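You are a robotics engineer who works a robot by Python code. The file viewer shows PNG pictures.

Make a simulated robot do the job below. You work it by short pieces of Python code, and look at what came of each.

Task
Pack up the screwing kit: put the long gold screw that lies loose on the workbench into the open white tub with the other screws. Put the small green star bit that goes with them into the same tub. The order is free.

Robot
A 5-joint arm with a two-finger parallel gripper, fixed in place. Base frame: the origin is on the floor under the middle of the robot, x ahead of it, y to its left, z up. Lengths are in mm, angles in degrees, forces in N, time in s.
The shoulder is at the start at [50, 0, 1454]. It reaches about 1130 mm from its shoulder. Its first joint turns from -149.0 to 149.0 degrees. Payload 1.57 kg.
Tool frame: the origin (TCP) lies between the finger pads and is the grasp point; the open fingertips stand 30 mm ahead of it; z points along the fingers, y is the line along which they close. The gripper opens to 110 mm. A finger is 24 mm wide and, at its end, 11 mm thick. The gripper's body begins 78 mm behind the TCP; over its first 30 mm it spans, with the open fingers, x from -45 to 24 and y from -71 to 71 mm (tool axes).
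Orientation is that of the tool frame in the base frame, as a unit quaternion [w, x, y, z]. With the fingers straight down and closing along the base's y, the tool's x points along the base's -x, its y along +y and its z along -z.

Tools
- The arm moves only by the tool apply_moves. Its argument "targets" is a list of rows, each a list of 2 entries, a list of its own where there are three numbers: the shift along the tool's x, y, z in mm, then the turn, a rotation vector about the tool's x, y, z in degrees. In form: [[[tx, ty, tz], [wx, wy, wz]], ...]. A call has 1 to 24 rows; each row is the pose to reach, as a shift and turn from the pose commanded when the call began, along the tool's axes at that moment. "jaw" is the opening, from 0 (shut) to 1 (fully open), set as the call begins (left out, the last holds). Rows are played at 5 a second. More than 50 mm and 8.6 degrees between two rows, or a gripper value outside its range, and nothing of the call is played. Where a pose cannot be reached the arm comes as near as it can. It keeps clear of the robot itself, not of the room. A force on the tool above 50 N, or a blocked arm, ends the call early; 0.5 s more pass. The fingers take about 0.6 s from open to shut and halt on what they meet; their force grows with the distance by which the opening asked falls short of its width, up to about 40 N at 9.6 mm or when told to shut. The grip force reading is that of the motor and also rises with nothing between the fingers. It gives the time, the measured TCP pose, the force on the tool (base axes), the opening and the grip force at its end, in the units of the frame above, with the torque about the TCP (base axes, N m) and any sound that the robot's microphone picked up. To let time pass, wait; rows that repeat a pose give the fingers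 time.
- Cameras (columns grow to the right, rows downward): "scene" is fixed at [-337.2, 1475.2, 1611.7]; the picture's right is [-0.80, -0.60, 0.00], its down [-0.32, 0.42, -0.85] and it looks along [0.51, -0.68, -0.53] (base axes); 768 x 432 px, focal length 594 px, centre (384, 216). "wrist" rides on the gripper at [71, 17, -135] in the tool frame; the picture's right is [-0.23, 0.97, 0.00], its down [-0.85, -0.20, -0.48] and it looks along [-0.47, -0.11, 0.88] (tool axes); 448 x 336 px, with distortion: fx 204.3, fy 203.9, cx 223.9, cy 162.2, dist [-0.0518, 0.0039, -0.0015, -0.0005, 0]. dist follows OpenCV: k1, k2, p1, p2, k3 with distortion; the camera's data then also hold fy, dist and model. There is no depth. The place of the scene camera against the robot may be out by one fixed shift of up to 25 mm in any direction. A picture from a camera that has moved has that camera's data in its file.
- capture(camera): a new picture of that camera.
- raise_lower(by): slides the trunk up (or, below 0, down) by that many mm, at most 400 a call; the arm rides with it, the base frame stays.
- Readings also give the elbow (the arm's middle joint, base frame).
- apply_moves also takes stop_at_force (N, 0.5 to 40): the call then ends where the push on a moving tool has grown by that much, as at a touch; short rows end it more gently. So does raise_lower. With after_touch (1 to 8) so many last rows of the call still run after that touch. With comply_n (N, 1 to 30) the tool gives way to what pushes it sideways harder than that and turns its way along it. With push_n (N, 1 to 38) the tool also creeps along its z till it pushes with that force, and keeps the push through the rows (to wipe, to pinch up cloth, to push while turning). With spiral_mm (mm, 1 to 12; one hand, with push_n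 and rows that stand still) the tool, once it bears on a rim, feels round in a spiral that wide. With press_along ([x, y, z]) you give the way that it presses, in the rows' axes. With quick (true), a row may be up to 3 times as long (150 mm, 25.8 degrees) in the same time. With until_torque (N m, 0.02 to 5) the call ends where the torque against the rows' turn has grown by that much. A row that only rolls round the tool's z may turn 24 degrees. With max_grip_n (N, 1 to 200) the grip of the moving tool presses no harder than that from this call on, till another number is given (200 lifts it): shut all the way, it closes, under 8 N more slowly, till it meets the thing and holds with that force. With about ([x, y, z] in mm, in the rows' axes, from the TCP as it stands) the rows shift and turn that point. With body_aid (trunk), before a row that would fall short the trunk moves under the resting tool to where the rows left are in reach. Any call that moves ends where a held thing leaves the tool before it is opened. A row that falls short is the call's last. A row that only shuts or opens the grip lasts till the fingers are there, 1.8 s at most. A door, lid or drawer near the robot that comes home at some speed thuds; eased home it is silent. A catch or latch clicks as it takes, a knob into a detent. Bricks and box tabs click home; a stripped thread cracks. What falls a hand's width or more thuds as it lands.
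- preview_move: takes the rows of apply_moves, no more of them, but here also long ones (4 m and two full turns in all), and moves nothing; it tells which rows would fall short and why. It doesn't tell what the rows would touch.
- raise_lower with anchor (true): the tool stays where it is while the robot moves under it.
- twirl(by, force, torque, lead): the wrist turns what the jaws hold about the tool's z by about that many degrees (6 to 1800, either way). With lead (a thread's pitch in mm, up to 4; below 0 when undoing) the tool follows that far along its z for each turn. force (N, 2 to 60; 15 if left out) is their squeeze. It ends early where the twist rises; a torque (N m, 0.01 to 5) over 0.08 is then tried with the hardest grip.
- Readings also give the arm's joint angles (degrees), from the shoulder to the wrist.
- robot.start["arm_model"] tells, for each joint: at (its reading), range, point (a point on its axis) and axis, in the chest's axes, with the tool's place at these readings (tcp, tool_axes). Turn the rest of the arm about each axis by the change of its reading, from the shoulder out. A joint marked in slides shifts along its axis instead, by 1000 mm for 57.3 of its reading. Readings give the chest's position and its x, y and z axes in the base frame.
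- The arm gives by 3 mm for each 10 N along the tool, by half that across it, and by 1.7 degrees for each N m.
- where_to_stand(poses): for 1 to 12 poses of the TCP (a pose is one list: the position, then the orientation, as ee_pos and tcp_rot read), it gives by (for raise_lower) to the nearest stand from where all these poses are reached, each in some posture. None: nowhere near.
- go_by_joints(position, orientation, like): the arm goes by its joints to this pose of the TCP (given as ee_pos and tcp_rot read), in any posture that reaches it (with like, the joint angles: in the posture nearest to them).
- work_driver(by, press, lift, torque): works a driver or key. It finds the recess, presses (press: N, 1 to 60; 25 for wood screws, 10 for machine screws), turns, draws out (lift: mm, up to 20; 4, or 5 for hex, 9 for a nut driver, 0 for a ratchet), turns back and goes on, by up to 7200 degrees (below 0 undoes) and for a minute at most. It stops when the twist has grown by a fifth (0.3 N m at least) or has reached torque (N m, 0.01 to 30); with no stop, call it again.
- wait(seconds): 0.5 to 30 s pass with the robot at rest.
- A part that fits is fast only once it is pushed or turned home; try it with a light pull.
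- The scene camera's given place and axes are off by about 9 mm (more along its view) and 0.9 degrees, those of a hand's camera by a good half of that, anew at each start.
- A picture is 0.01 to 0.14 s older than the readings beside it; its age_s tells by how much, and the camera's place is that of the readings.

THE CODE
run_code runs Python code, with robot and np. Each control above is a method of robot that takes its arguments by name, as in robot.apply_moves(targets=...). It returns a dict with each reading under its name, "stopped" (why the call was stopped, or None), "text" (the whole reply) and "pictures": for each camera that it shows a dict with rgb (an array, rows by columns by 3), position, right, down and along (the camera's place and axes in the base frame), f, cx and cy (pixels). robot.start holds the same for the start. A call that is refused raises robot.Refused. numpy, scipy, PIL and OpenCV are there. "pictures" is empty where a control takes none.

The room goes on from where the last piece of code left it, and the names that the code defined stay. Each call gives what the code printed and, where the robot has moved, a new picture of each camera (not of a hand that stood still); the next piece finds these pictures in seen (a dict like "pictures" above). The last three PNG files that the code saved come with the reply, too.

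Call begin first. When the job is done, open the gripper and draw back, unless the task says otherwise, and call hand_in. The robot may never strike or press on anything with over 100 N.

Request:
begin()

```text
The code runs in /workdir/runs/start0.
t: 0.0
ee_pos: [177.5, 559.6, 1215.3]
tcp_rot: [0.001, 0.0, 1.0, 0.001]
ft_force: [-0.9, 0.3, -0.2]
ft_torque: [-0.02, 0.01, 0.01]
opening: 109.9
grasp_force: 0.1
joint angles: [-77.2, 0.0, 0.0, 3.1, 0.0, -90.0, 77.2]
elbow: [154.9, 464.3, 1452.6]
trunk travel left (down, up): [-949.0, 21.0]
chest position: [0.5, -0.2, 1454.1]
chest axes: [[1.0, -0.0002, 0.0001], [0.0002, 1.0, -0.0001], [-0.0001, 0.0001, 1.0]]
at 0 s; pictures: scene, wrist
```

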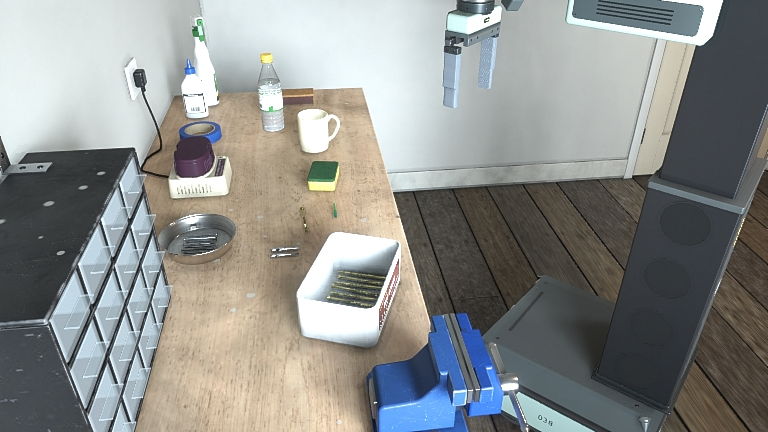

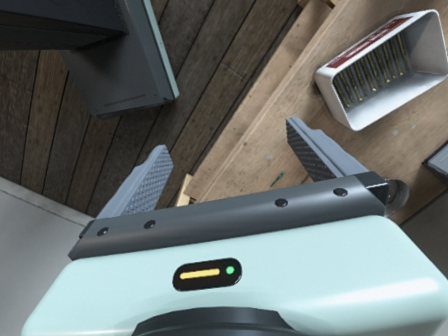

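```python
from PIL import Image
import cv2
s=robot.start
for k,v in s.items():
    if k!='pictures': print(k,v)
for c,p in s['pictures'].items():
    print(c,{k:v for k,v in p.items() if k!='rgb'})
im=Image.fromarray(s['pictures']['scene']['rgb'])
im.crop((240,150,440,360)).resize((1000,1050),Image.LANCZOS).save('a.png')
Image.fromarray(s['pictures']['wrist']['rgb']).resize((1344,1008),Image.LANCZOS).save('b.png')
```

```text
stopped None
text t: 0.0
ee_pos: [177.5, 559.6, 1215.3]
tcp_rot: [0.001, 0.0, 1.0, 0.001]
ft_force: [-0.9, 0.3, -0.2]
ft_torque: [-0.02, 0.01, 0.01]
opening: 109.9
grasp_force: 0.1
joint angles: [-77.2, 0.0, 0.0, 3.1, 0.0, -90.0, 77.2]
elbow: [154.9, 464.3, 1452.6]
trunk travel left (down, up): [-949.0, 21.0]
chest position: [0.5, -0.2, 1454.1]
chest axes: [[1.0, -0.0002, 0.0001], [0.0002, 1.0, -0.0001], [-0.0001, 0.0001, 1.0]]
t 0.0
ee_pos [177.5, 559.6, 1215.3]
tcp_rot [0.001, 0.0, 1.0, 0.001]
ft_force [-0.9, 0.3, -0.2]
ft_torque [-0.02, 0.01, 0.01]
opening 109.9
grasp_force 0.1
joint angles [-77.2, 0.0, 0.0, 3.1, 0.0, -90.0, 77.2]
elbow [154.9, 464.3, 1452.6]
trunk travel left (down, up) [-949.0, 21.0]
chest position [0.5, -0.2, 1454.1]
chest axes [[1.0, -0.0002, 0.0001], [0.0002, 1.0, -0.0001], [-0.0001, 0.0001, 1.0]]
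arm_model {'at': [-77.2, 0.01, 0.0, 3.07, 0.0, -90.0, 77.21], 'range': [[-147.0, 147.0], [0.0, 0.0], [0.0, 0.0], [0.0, 22.0], [-164.0, 164.0], [-115.0, 115.0], [-172.0, 172.0]], 'point': [[50.1, -0.1, -109.8], [50.1, -0.1, 0.2], [138.7, 390.0, 0.2], [155.0, 461.7, 0.2], [155.0, 461.7, 0.2], [177.2, 559.2, 0.2], [177.2, 559.2, -64.8]], 'axis': [[-0.0001, 0.0001, -1.0], [0.0, 0.0, 0.0], [0.0, 0.0, 0.0], [0.2216, 0.9751, 0.0001], [0.2216, 0.9751, 0.0001], [0.9751, -0.2216, 0.0], [0.0, 0.0001, -1.0]], 'slides': [False, False, False, True, False, False, False], 'tcp': [177.2, 559.2, -237.8], 'tool_axes': [[-1.0, 0.0002, 0.0], [0.0002, 1.0, 0.0001], [0.0, 0.0001, -1.0]]}
scene {'position': array([-337.2, 1475.2, 1611.7]), 'right': array([-0.7976, -0.6032,  0.    ]), 'down': array([-0.3205,  0.4237, -0.8472]), 'along': array([ 0.5111, -0.6757, -0.5313]), 'f': 593.5, 'cx': 384.0, 'cy': 216.0, 'age_s': 0.073}
wrist {'position': array([ 105.1,  577.5, 1351.1]), 'right': array([2.271e-01, 9.738e-01, 2.000e-04]), 'down': array([ 0.8544, -0.1993,  0.4799]), 'along': array([ 0.4674, -0.1088, -0.8773]), 'f': 204.3, 'cx': 223.9, 'cy': 162.2, 'fy': 203.9, 'dist': array([-0.0518,  0.0039, -0.0015, -0.0005,  0.    ]), 'model': 'radial', 'age_s': 0.041}
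at 0 s; pictures: a.png, b.png
```

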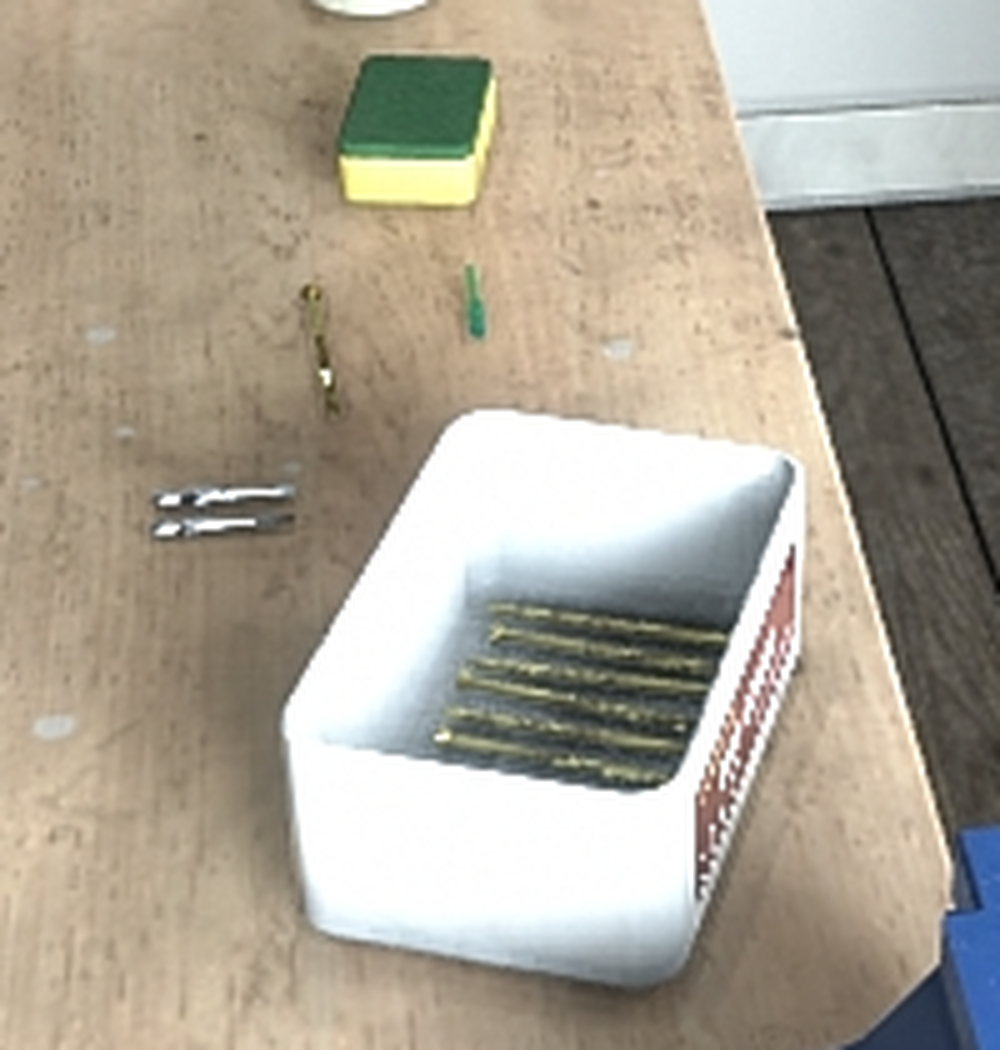

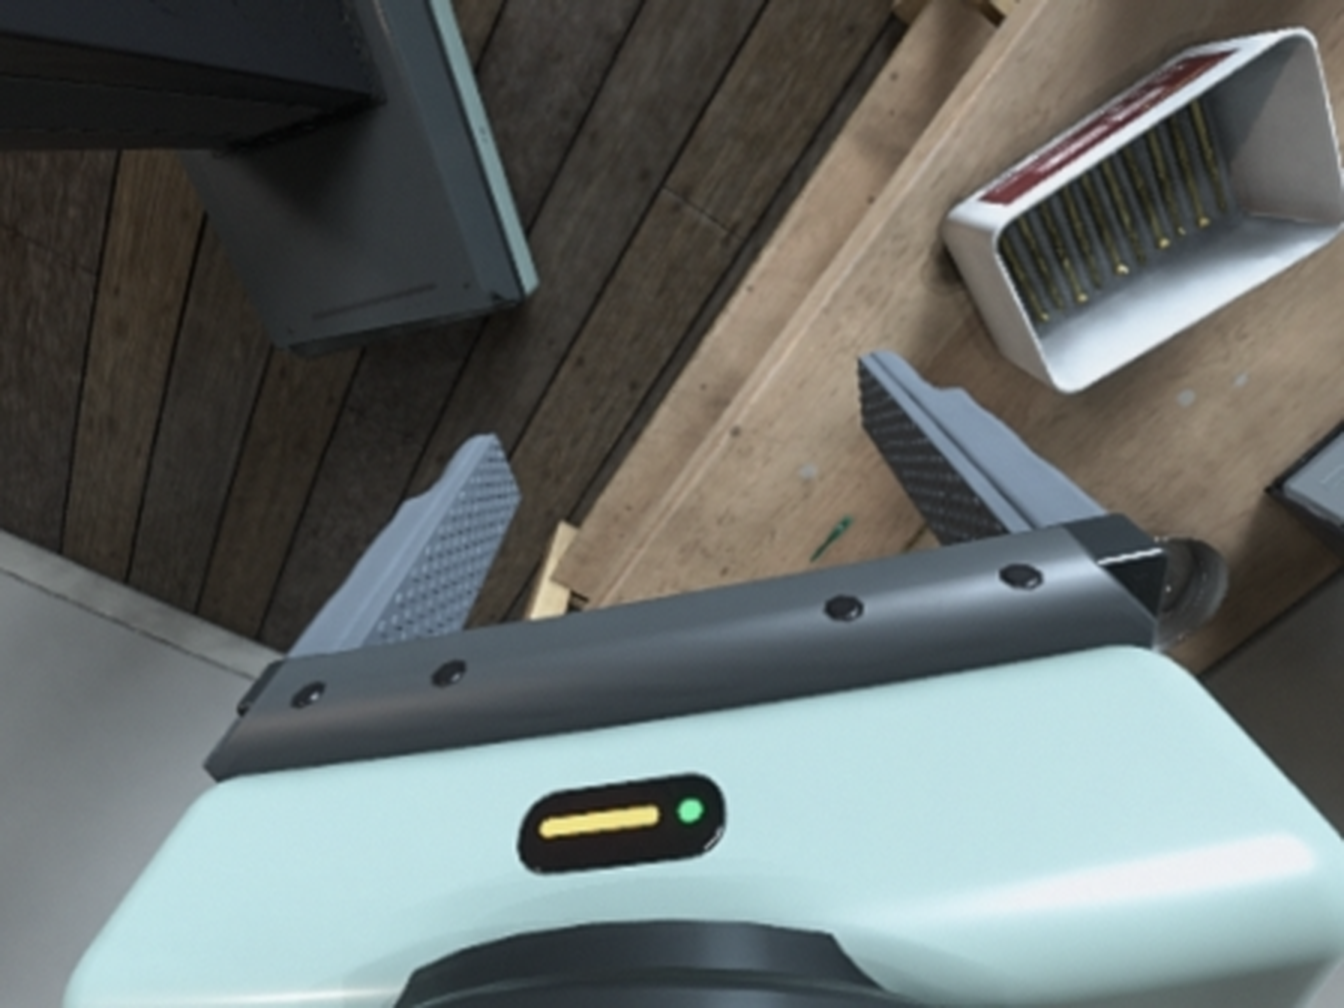

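```python
from scipy.spatial.transform import Rotation as Rot
def ray(p,u,v):
    if 'dist' in p:
        K=np.array([[p['f'],0,p['cx']],[0,p['fy'],p['cy']],[0,0,1.]])
        x,y=cv2.undistortPointsIter(np.array([[[u,v]]],float),K,np.array(p['dist'],float),None,None,(3,100,1e-9))[0,0]
    else:
        x,y=(u-p['cx'])/p['f'],(v-p['cy'])/p['f']
    d=x*np.array(p['right'])+y*np.array(p['down'])+np.array(p['along'])
    return np.array(p['position'],float),d/np.linalg.norm(d)
def proj(p,X):
    d=np.array(X,float)-p['position']
    x,y,z=d@p['right'],d@p['down'],d@p['along']
    x/=z;y/=z
    if 'dist' in p:
        k1,k2,p1,p2,k3=p['dist'];r=x*x+y*y
        s=1+k1*r+k2*r*r+k3*r**3
        x,y=x*s+2*p1*x*y+p2*(r+2*x*x),y*s+p1*(r+2*y*y)+2*p2*x*y
        return np.array([p['f']*x+p['cx'],p['fy']*y+p['cy']])
    return np.array([p['f']*x+p['cx'],p['f']*y+p['cy']])
def tri(rs):
    A=np.zeros((3,3));b=np.zeros(3)
    for o,d in rs:
        M=np.eye(3)-np.outer(d,d);A+=M;b+=M@o
    X=np.linalg.solve(A,b)
    return X,[np.linalg.norm(np.cross(X-o,d)) for o,d in rs]
def onz(p,u,v,z):
    o,d=ray(p,u,v);return o+d*(z-o[2])/d[2]
S0=s['pictures']['scene'];W0=s['pictures']['wrist']
def sc(u,v): return ray(S0,240+u/5-.5,150+v/5-.5)
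def wr(u,v): return ray(W0,u/3-.5,v/3-.5)
print('bit hex',tri([sc(478,337),wr(851,518)]))
print('bit tip',tri([sc(470,265),wr(812,560)]))
print('spot',tri([sc(618,349),wr(807,472)]))
print('spot2',tri([sc(55,727),wr(1186,398)]))
print('tub a',tri([sc(800,460),wr(1000,235)]))
print('tub b',tri([sc(470,412),wr(1068,390)]))
print('tub c',tri([sc(675,790),wr(1305,30)]))
```

```text
bit hex (array([404.52445608, 663.53966919, 918.08688082]), [np.float64(6.301991877208144), np.float64(6.301991877207976)])
bit tip (array([439.27064808, 626.48297174, 922.6427098 ]), [np.float64(8.565162559423259), np.float64(8.565162559422987)])
spot (array([351.69490092, 632.63096104, 917.74440333]), [np.float64(5.2036737183160415), np.float64(5.203673718316046)])
spot2 (array([365.29373928, 945.01823438, 903.56875873]), [np.float64(7.278532240397542), np.float64(7.278532240397515)])
tub a (array([180.5169066 , 744.32767245, 995.4346757 ]), [np.float64(0.38971984362745843), np.float64(0.38971984362749806)])
tub b (array([290.77279323, 793.18165742, 993.29115173]), [np.float64(6.403996861686695), np.float64(6.403996861686368)])
tub c (array([112.06623847, 907.80009547, 986.45834693]), [np.float64(0.9822190919472957), np.float64(0.9822190919472681)])
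at 0 s; pictures: none, as the robot has not moved
```

```python
for n,(u,v) in dict(head=(302,208),tip=(306.5,232),bit1=(334,203),bit2=(335.5,217),sponge=(322,191),mug=(314,152),bottle=(273,131),silver=(285,252),dish=(200,250),vise=(440,400),drawers=(165,290)).items():
    print(n,onz(S0,u,v,912).round())
def q2R(q): return Rot.from_quat([q[1],q[2],q[3],q[0]])
def R2q(R):
    q=R.as_quat();return [q[3],q[0],q[1],q[2]]
def Rdown(yaw):
    # yaw: direction (deg, base) in which the tool's -x points (the way the camera looks)
    c,s_=np.cos(np.radians(yaw)),np.sin(np.radians(yaw))
    x=-np.array([c,s_,0]);z=np.array([0,0,-1.]);y=np.cross(z,x)
    return Rot.from_matrix(np.c_[x,y,z])
st={'last':s}
def cur():
    r=st['last'];return np.array(r['ee_pos'],float),q2R(r['tcp_rot'])
def rows_to(P,R,step=35,ang=7):
    p0,R0=cur()
    d=R0.inv().apply(np.array(P,float)-p0);w=np.degrees((R0.inv()*R).as_rotvec())
    n=int(max(1,np.ceil(np.linalg.norm(d)/step),np.ceil(np.linalg.norm(w)/ang)))
    return [[list(map(float,d*i/n)),list(map(float,w*i/n))] for i in range(1,n+1)]
def show(r):
    st['last']=r
    print({k:r.get(k) for k in ['t','ee_pos','tcp_rot','ft_force','opening','grasp_force','joint angles','trunk travel left (down, up)','stopped']})
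def go(P,R,step=35,ang=7,**k):
    rows=rows_to(P,R,step,ang);assert len(rows)<=24,len(rows)
    r=robot.apply_moves(targets=rows,**k);st['last']=r;print(r['text']);return r
print(robot.preview_move(targets=rows_to([400,690,1215],Rdown(-40)))['text'])
print(robot.preview_move(targets=rows_to([400,690,1100],Rdown(-40)))['text'])
```

```text
head [505. 670. 912.]
tip [429. 736. 912.]
bit1 [462. 610. 912.]
bit2 [419. 653. 912.]
sponge [521. 585. 912.]
mug [680. 441. 912.]
bottle [868. 411. 912.]
silver [413. 815. 912.]
dish [556. 915. 912.]
vise [-41. 945. 912.]
drawers [ 504. 1035.  912.]
every row is in reach
would fall short: row 1, 2, 3, 4, 5, 6, 7, 8, 9 (row 1: the arm can't take that pose from this posture; short by 29.0 mm and 4.0 degrees; no clear posture reaches the last pose from here; with body_aid the robot looks for a place from which the rows are in reach)
at 0 s; pictures: scene, wrist
```

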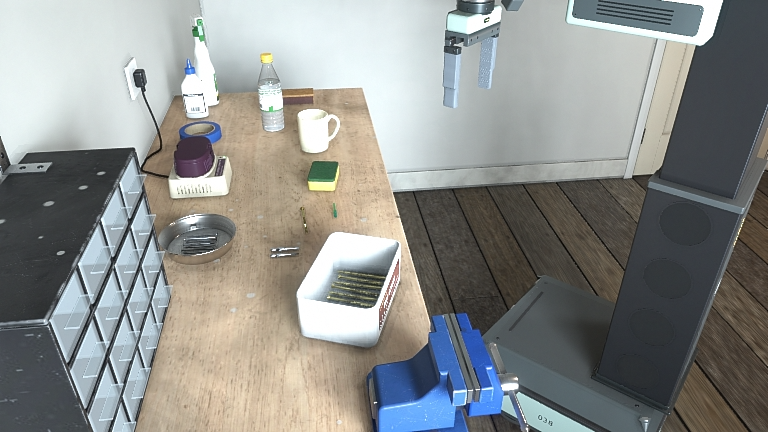

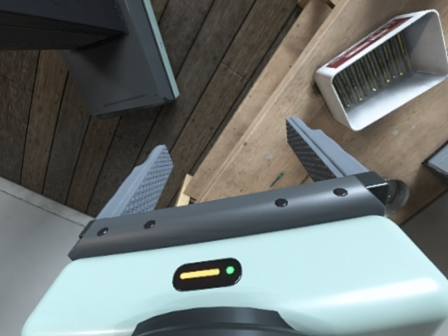

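```python
r=go([460,670,1215],Rdown(-41))
W1=r['pictures'].get('wrist') if r['pictures'] else None
print(r['pictures'].keys())
r=robot.raise_lower(by=-130);show(r)
```

```text
t: 2.5
ee_pos: [459.4, 671.8, 1217.4]
tcp_rot: [0.0, 0.351, 0.936, 0.0]
ft_force: [-0.5, 0.6, 0.3]
ft_torque: [-0.04, -0.01, 0.02]
opening: 109.9
grasp_force: 0.0
joint angles: [-58.6, 0.0, 0.0, 15.2, 0.0, -90.0, 99.7]
elbow: [405.6, 584.4, 1451.7]
joints allow a turn about the tool's z of: [0.0, 0.0]
trunk travel left (down, up): [-949.0, 21.0]
chest position: [0.6, -0.2, 1454.1]
chest axes: [[1.0, -0.0002, 0.0], [0.0002, 1.0, -0.0001], [0.0, 0.0001, 1.0]]
dict_keys([])
{'t': 4.5, 'ee_pos': [460.0, 671.0, 1086.2], 'tcp_rot': [-0.001, 0.35, 0.937, 0.0], 'ft_force': [-0.3, -1.2, 0.9], 'opening': 109.9, 'grasp_force': 0.1, 'joint angles': [-58.6, 0.0, 0.0, 15.2, 0.0, -90.0, 99.6], 'trunk travel left (down, up)': [-819.0, 151.0], 'stopped': None}
at 4 s; pictures: scene, wrist
```

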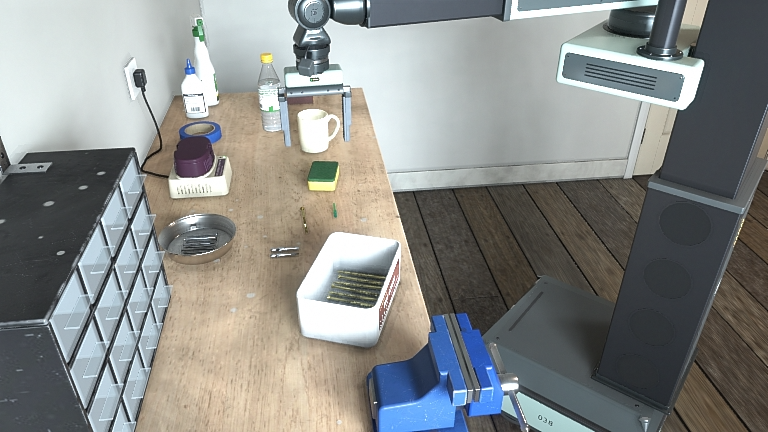

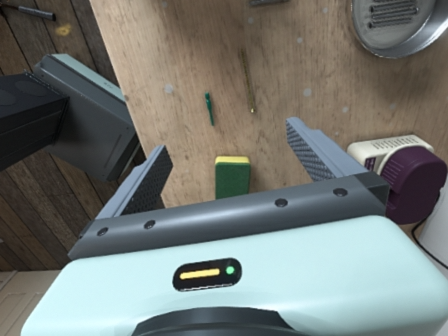

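```python
W1=seen['wrist'];S1=seen['scene']
def zoom(p,box,k,name):
    Image.fromarray(p['rgb']).crop(box).resize(((box[2]-box[0])*k,(box[3]-box[1])*k),Image.BICUBIC).save(name)
zoom(W1,(160,0,340,170),6,'a.png')
r=robot.raise_lower(by=-85);show(r)
W2=robot.capture(camera='wrist')['pictures']['wrist']
zoom(W2,(150,0,330,170),6,'b.png')
```

```text
{'t': 6.0, 'ee_pos': [460.2, 670.7, 1000.8], 'tcp_rot': [-0.001, 0.35, 0.937, 0.0], 'ft_force': [-1.0, 0.3, -0.6], 'opening': 109.9, 'grasp_force': 0.1, 'joint angles': [-58.6, 0.0, 0.0, 15.2, 0.0, -90.0, 99.6], 'trunk travel left (down, up)': [-734.0, 236.0], 'stopped': None}
at 6 s; pictures: scene, wrist, a.png, b.png
```

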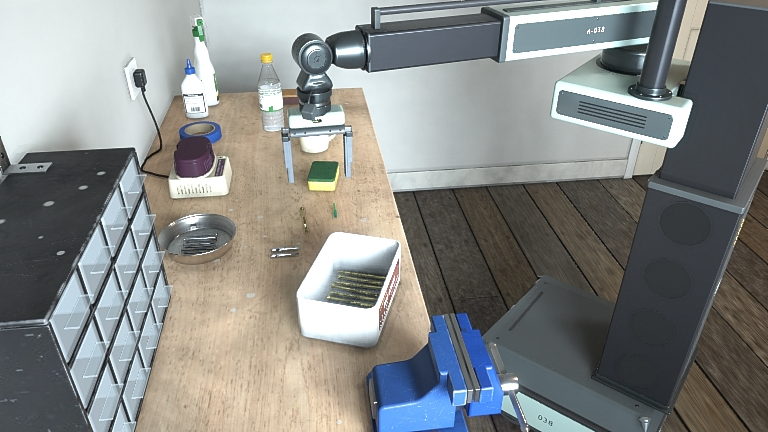

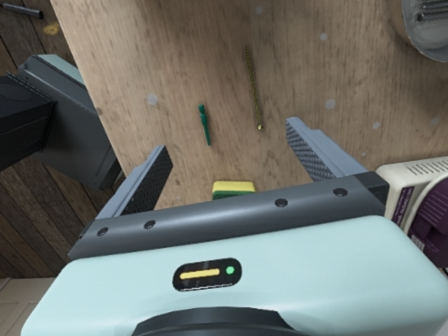

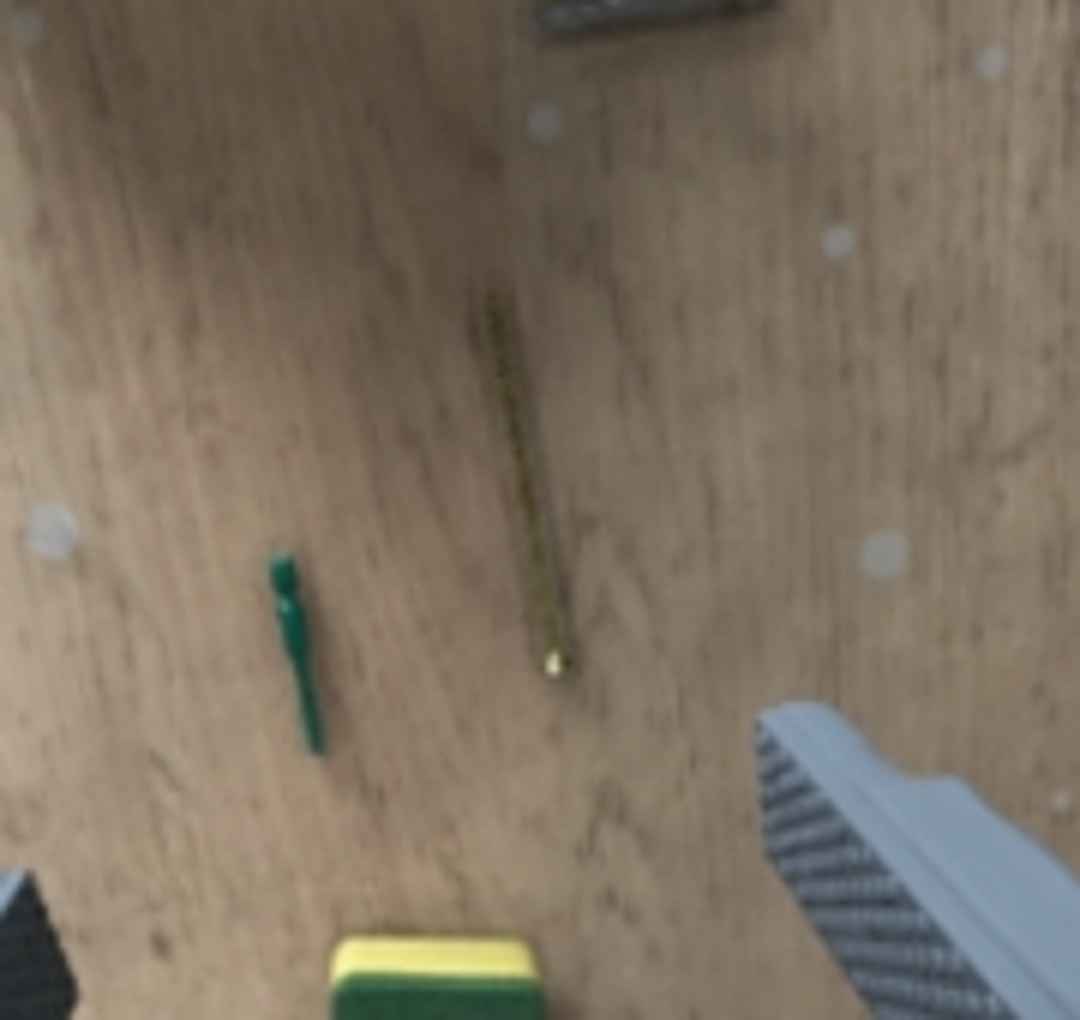

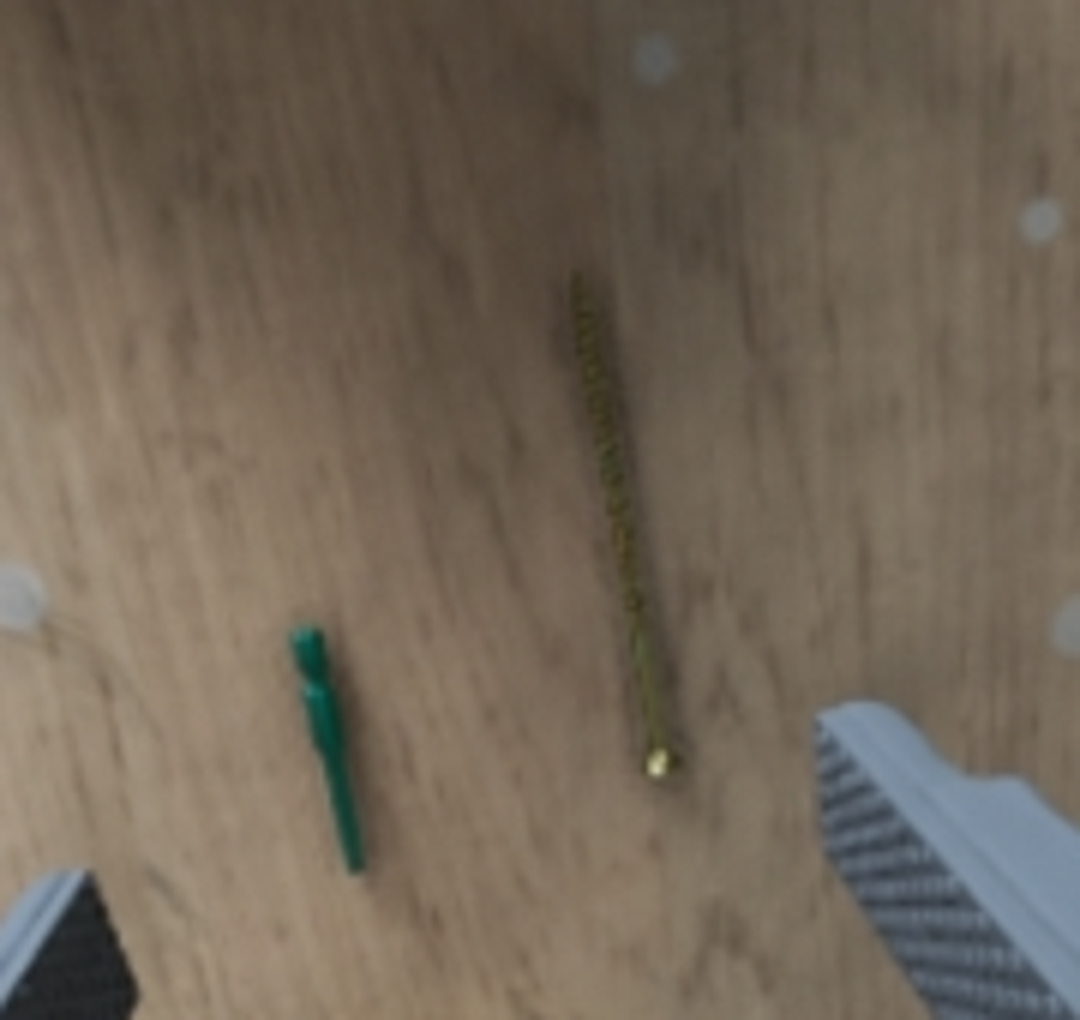

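```python
def zr(p,box,k,u,v): return ray(p,box[0]+u/k-.5,box[1]+v/k-.5)
a=lambda u,v:zr(W1,(160,0),6,u,v)
b=lambda u,v:zr(W2,(150,0),6,u,v)
F={'head':[a(555,664),b(659,763)],'tip':[a(490,290),b(576,270)],'hex':[a(282,555),b(307,628),wr(851,518)],'btip':[a(318,755),b(356,870),wr(812,560)],
'spot':[a(52,532),b(15,598),wr(807,472)],'s2':[a(838,241),b(1040,220)],'s3':[a(543,122),b(654,60)]}
for k,v in F.items():
    X,e=tri(v);print(k,X.round(1),np.round(e,1), (v[1][0]+v[1][1]*(912-v[1][0][2])/v[1][1][2]).round(1))
r=go([465,708,1000.8],Rdown(-41),jaw=0.27)
W3=robot.capture(camera='wrist')['pictures']['wrist']
zoom(W3,(130,0,310,170),6,'b.png')
```

```text
head [507.7 686.5 867.7] [0.3 0.3] [492.3 693.8 912. ]
tip [431.  751.1 882.8] [1.4 1.4] [428.  749.2 912. ]
hex [425.7 668.  877.3] [1.  0.7 1.5] [424.3 676.  912. ]
btip [465.1 627.6 876.6] [1.9 0.4 1.9] [458.  641.6 912. ]
spot [371.9 635.6 872.3] [0.8 0.3 1. ] [378.6 650.  912. ]
s2 [498.6 814.7 860.4] [0. 0.] [483.  799.1 912. ]
s3 [421.  789.5 859.2] [0. 0.] [419.9 778.4 912. ]
t: 7.0
ee_pos: [464.7, 708.8, 1002.5]
tcp_rot: [-0.001, 0.35, 0.937, -0.002]
ft_force: [0.5, -0.2, 0.1]
ft_torque: [0.0, 0.0, 0.0]
opening: 30.2
grasp_force: 0.1
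joint angles: [-59.7, 0.0, 0.0, 17.3, -0.1, -90.2, 100.7]
elbow: [413.4, 624.0, 1240.3]
joints allow a turn about the tool's z of: [70.0, -270.0]
trunk travel left (down, up): [-734.0, 236.0]
chest position: [-0.5, -0.0, 1238.6]
chest axes: [[1.0, -0.0002, 0.0], [0.0002, 1.0, -0.0001], [0.0, 0.0001, 1.0]]
at 7 s; pictures: scene, wrist, b.png
```

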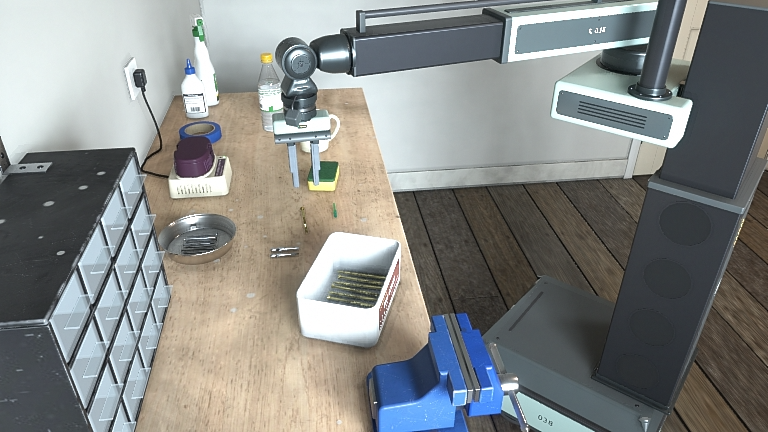

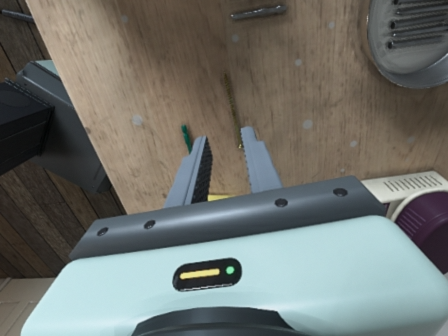

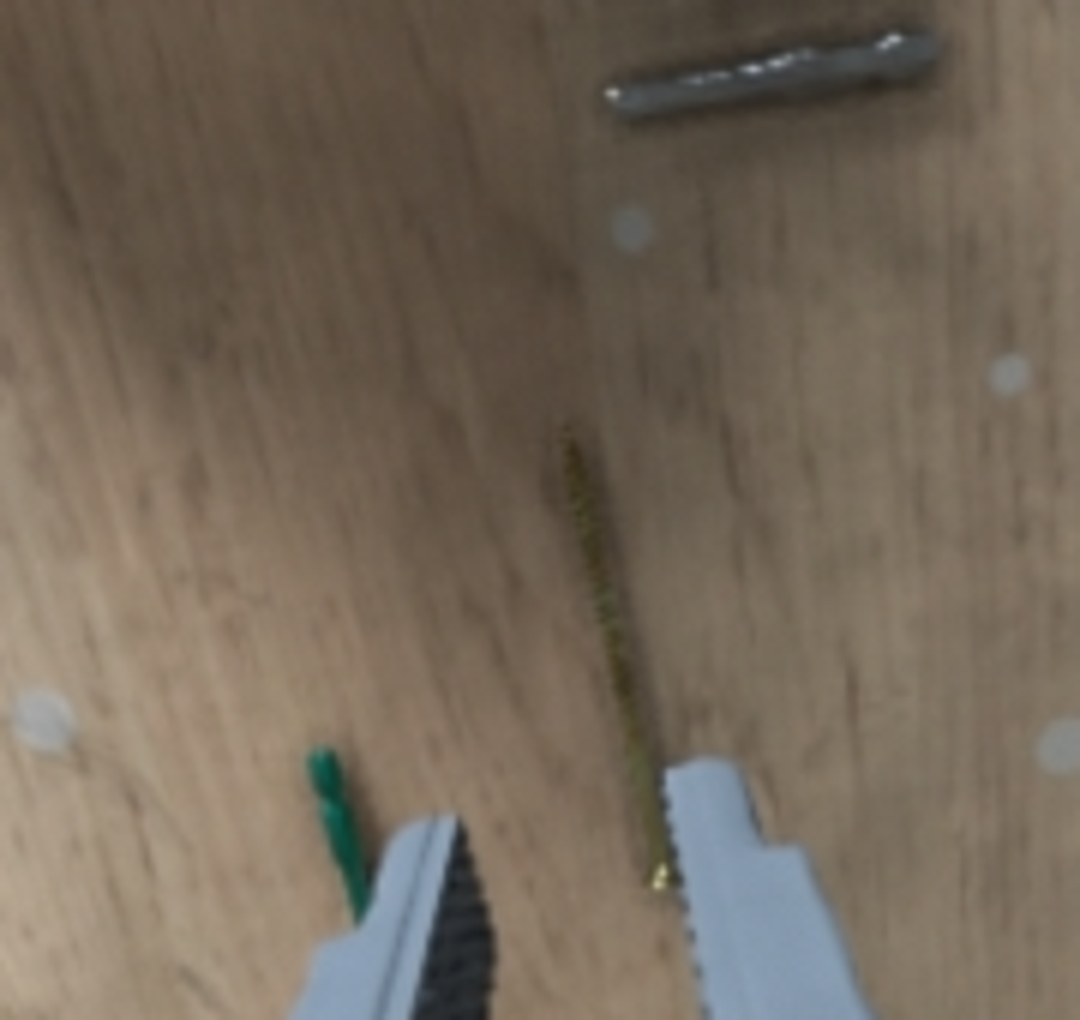

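```python
c=lambda u,v:zr(W3,(130,0),6,u,v)
F['head'].append(c(661,878));F['tip'].append(c(567,428));F['hex'].append(c(321,750));F['spot'].append(c(44,720));F['s2'].append(c(1009,374));F['s3'].append(c(632,229))
for k,v in F.items():
    X,e=tri(v);print(k,X.round(1),np.round(e,1))
p,R=cur()
for sy in (-1,1):
    for sx in (12,8,0):
        X=p+R.apply([sx,sy*15.1,30]);uv=proj(W3,X);print(sy,sx,((uv+.5-[130,0])*6).round())
def ortho(p,z,x0,x1,y0,y1,res=0.25):
    xs=np.arange(x0,x1,res);ys=np.arange(y1,y0,-res)
    X,Y=np.meshgrid(xs,ys);P=np.stack([X,Y,np.full_like(X,z)],-1).reshape(-1,3)
    uv=proj(p,P).T.reshape(X.shape+(2,)).astype(np.float32)
    return cv2.remap(p['rgb'],uv[...,0],uv[...,1],cv2.INTER_CUBIC)
ims=[ortho(w,872,360,540,610,830,0.4) for w in (W1,W2,W3)]
Image.fromarray(np.hstack(ims)).save('a.png')
```

```text
head [502.9 688.7 884.2] [0.6 1.  0.5]
tip [431.3 751.3 880. ] [1.2 1.6 0.4]
hex [425.8 667.8 877.8] [0.7 0.4 1.9 1.1]
btip [465.1 627.6 876.6] [1.9 0.4 1.9]
spot [372.1 635.4 872.5] [0.5 0.2 1.4 1. ]
s2 [494.3 809.9 876.9] [1.  0.7 0.7]
s3 [420.9 785.7 879.1] [0.7 0.5 0.6]
-1 12 [454. 828.]
-1 8 [461. 853.]
-1 0 [476. 902.]
1 12 [662. 783.]
1 8 [668. 809.]
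1 0 [678. 859.]
at 7 s; pictures: a.png
```

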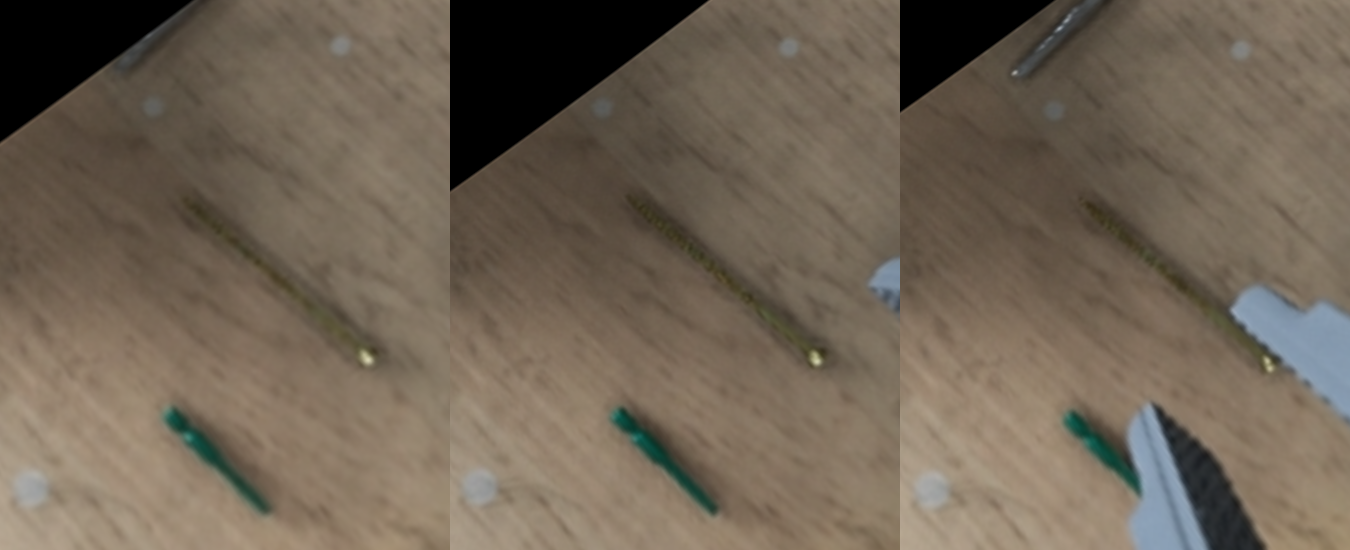

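```python
r=go([469,718,1001],Rdown(-41))
r=robot.raise_lower(by=-72);show(r)
W4=robot.capture(camera='wrist')['pictures']['wrist']
zoom(W4,(130,30,310,200),6,'b.png')
Image.fromarray(np.hstack([ortho(w,879,400,540,650,790,0.25) for w in (W2,W4)])).save('a.png')
```

```text
t: 7.7
ee_pos: [468.4, 717.0, 1001.3]
tcp_rot: [0.003, 0.35, 0.937, 0.002]
ft_force: [0.3, -0.8, 1.1]
ft_torque: [0.04, 0.02, -0.03]
opening: 30.2
grasp_force: 0.0
joint angles: [-59.9, 0.0, 0.0, 17.7, -0.2, -89.8, 100.9]
elbow: [415.7, 632.0, 1241.3]
joints allow a turn about the tool's z of: [0.0, 0.0]
trunk travel left (down, up): [-734.0, 236.0]
chest position: [0.8, 0.4, 1240.7]
chest axes: [[1.0, -0.0002, 0.0001], [0.0002, 1.0, 0.0], [-0.0001, 0.0, 1.0]]
{'t': 9.1, 'ee_pos': [468.3, 717.4, 929.1], 'tcp_rot': [0.003, 0.35, 0.937, 0.002], 'ft_force': [0.1, -0.1, 0.5], 'opening': 30.2, 'grasp_force': 0.1, 'joint angles': [-59.8, 0.0, 0.0, 17.7, -0.2, -89.7, 100.8], 'trunk travel left (down, up)': [-662.0, 308.0], 'stopped': None}
at 9 s; pictures: scene, wrist, b.png, a.png
```

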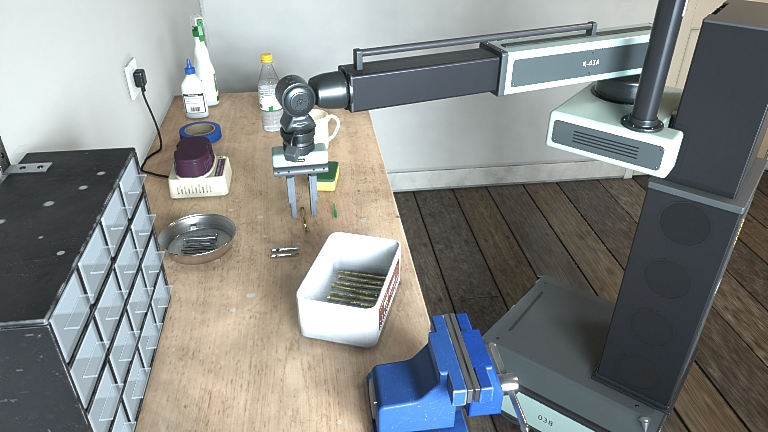

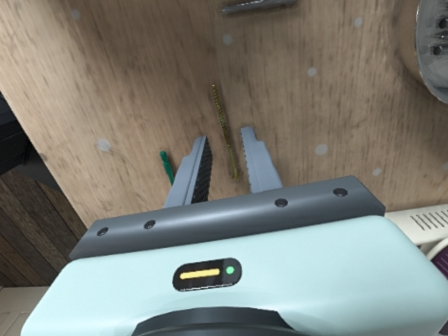

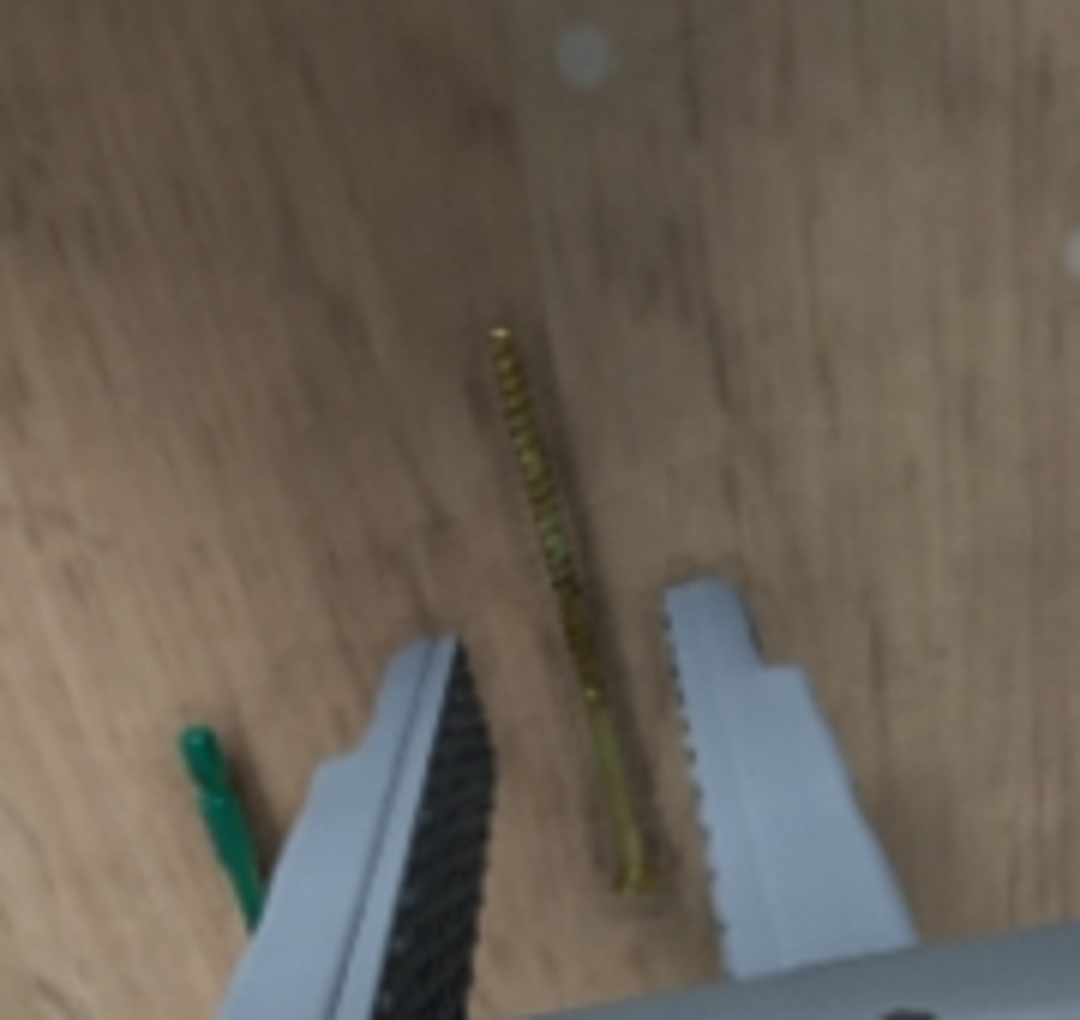

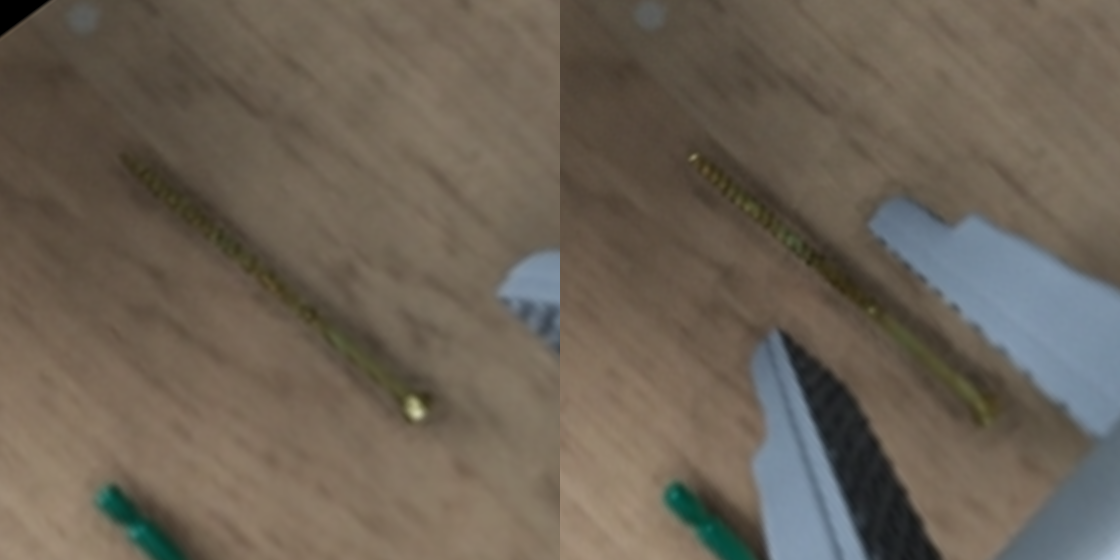

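```python
r=robot.raise_lower(by=-32,stop_at_force=3);st['last']=r;print(r['text'])
```

```text
t: 11.1
ee_pos: [467.4, 716.9, 910.3]
tcp_rot: [0.002, 0.35, 0.937, 0.002]
ft_force: [0.3, 0.6, 5.0]
ft_torque: [-0.06, 0.1, 0.02]
opening: 29.6
grasp_force: 0.0
joint angles: [-59.8, 0.0, 0.0, 17.7, -0.1, -89.8, 100.8]
elbow: [416.7, 630.7, 1145.7]
trunk travel left (down, up): [-643.0, 327.0]
chest position: [-0.6, -0.4, 1146.7]
chest axes: [[1.0, -0.0001, 0.0002], [0.0001, 1.0, 0.0002], [-0.0002, -0.0002, 1.0]]
stopped: the force on the tool changed by as much as was asked; the commanded pose is now the measured one
at 11 s; pictures: scene, wrist
```

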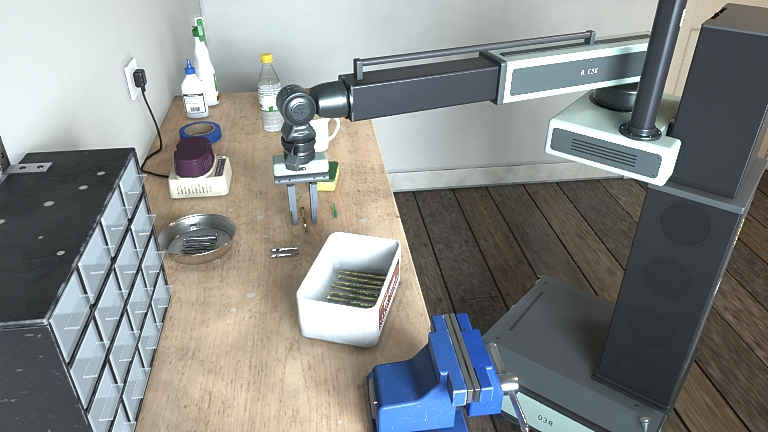

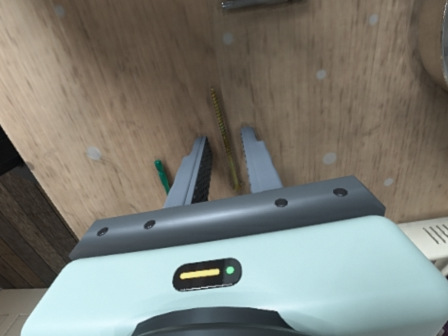

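```python
r=robot.raise_lower(by=1.5);show(r)
r=robot.wait(seconds=0.6);show(r)
```

```text
{'t': 11.9, 'ee_pos': [466.9, 716.5, 912.1], 'tcp_rot': [0.003, 0.35, 0.937, 0.002], 'ft_force': [0.4, -0.8, 0.2], 'opening': 30.1, 'grasp_force': 0.1, 'joint angles': [-59.9, 0.0, 0.0, 17.7, -0.2, -89.7, 100.9], 'trunk travel left (down, up)': [-645.0, 325.0], 'stopped': None}
{'t': 12.5, 'ee_pos': [466.9, 716.5, 912.0], 'tcp_rot': [0.003, 0.35, 0.937, 0.002], 'ft_force': [0.1, -0.3, 0.2], 'opening': 30.1, 'grasp_force': 0.0, 'joint angles': [-59.9, 0.0, 0.0, 17.7, -0.2, -89.7, 100.9], 'trunk travel left (down, up)': [-645.0, 325.0], 'stopped': None}
at 13 s; pictures: scene, wrist
```

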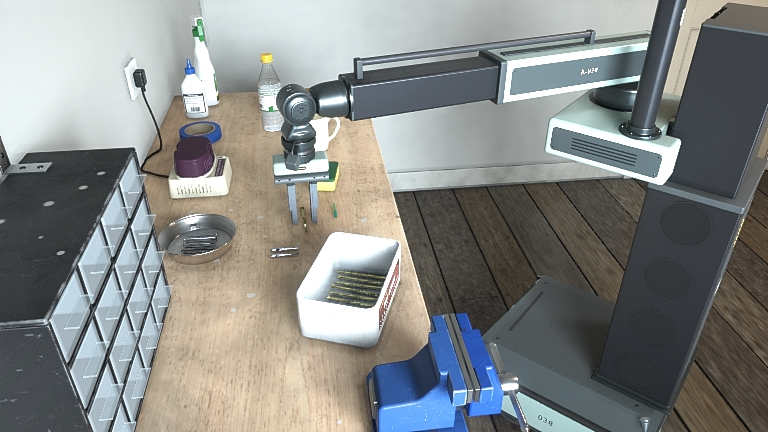

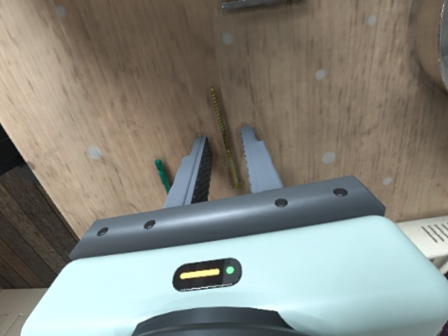

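```python
Z=[[0,0,0],[0,0,0]]
r=robot.apply_moves(targets=[Z]*2,jaw=0.12);show(r)
r=robot.apply_moves(targets=[Z]*5,jaw=0.0,max_grip_n=20);show(r)
W5=robot.capture(camera='wrist')['pictures']['wrist']
zoom(W5,(130,30,310,200),6,'b.png')
```

```text
{'t': 13.5, 'ee_pos': [466.9, 716.6, 912.0], 'tcp_rot': [0.003, 0.35, 0.937, 0.002], 'ft_force': [0.4, 0.5, 0.2], 'opening': 13.0, 'grasp_force': 0.0, 'joint angles': [-59.9, 0.0, 0.0, 17.7, -0.2, -89.7, 100.9], 'trunk travel left (down, up)': [-645.0, 325.0], 'stopped': None}
{'t': 15.3, 'ee_pos': [466.9, 716.7, 912.0], 'tcp_rot': [0.003, 0.35, 0.937, 0.002], 'ft_force': [0.5, 0.4, 0.2], 'opening': 2.9, 'grasp_force': 21.4, 'joint angles': [-59.9, 0.0, 0.0, 17.7, -0.2, -89.7, 100.9], 'trunk travel left (down, up)': [-645.0, 325.0], 'stopped': None}
at 15 s; pictures: scene, wrist, b.png
```

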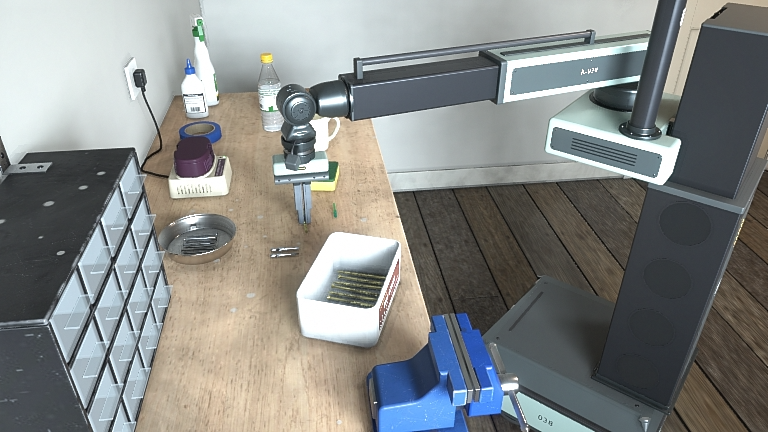

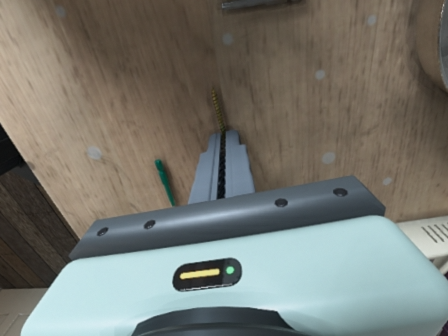

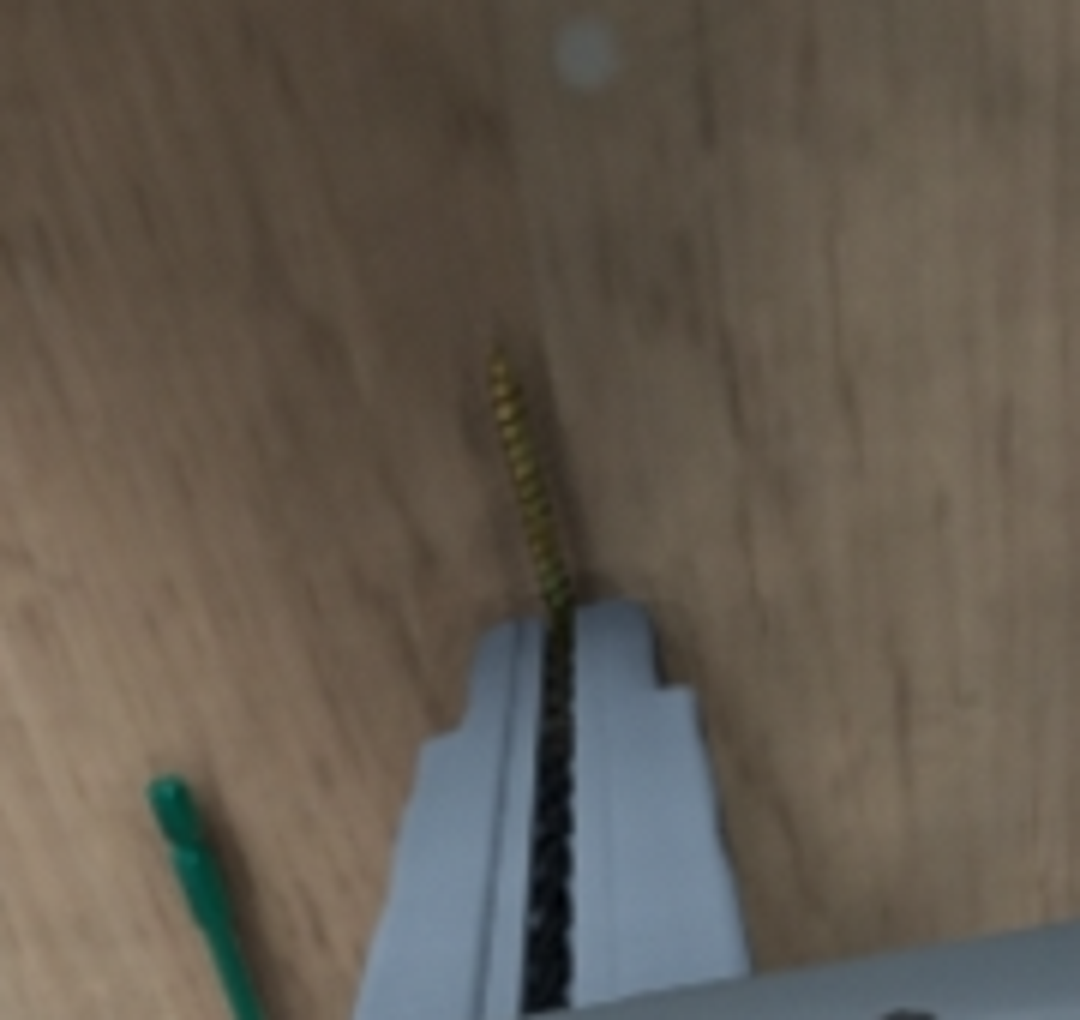

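```python
r=robot.raise_lower(by=20);show(r)
W6=robot.capture(camera='wrist')['pictures']['wrist']
zoom(W6,(130,30,310,200),5,'a.png')
if r['opening']>2 and not r['stopped']:
    r=robot.raise_lower(by=140);show(r)
    W7=robot.capture(camera='wrist')['pictures']['wrist']
    zoom(W7,(130,30,310,200),5,'b.png')
```

```text
{'t': 16.1, 'ee_pos': [466.7, 717.0, 931.2], 'tcp_rot': [0.003, 0.35, 0.937, 0.002], 'ft_force': [1.3, 0.4, 0.0], 'opening': 2.9, 'grasp_force': 21.4, 'joint angles': [-59.9, 0.0, 0.0, 17.7, -0.2, -89.8, 100.9], 'trunk travel left (down, up)': [-665.0, 305.0], 'stopped': None}
{'t': 18.2, 'ee_pos': [467.6, 717.4, 1071.8], 'tcp_rot': [0.003, 0.35, 0.937, 0.002], 'ft_force': [-0.2, -0.2, -0.2], 'opening': 2.9, 'grasp_force': 21.5, 'joint angles': [-59.9, 0.0, 0.0, 17.7, -0.2, -89.8, 100.9], 'trunk travel left (down, up)': [-805.0, 165.0], 'stopped': None}
at 18 s; pictures: scene, wrist, a.png, b.png
```

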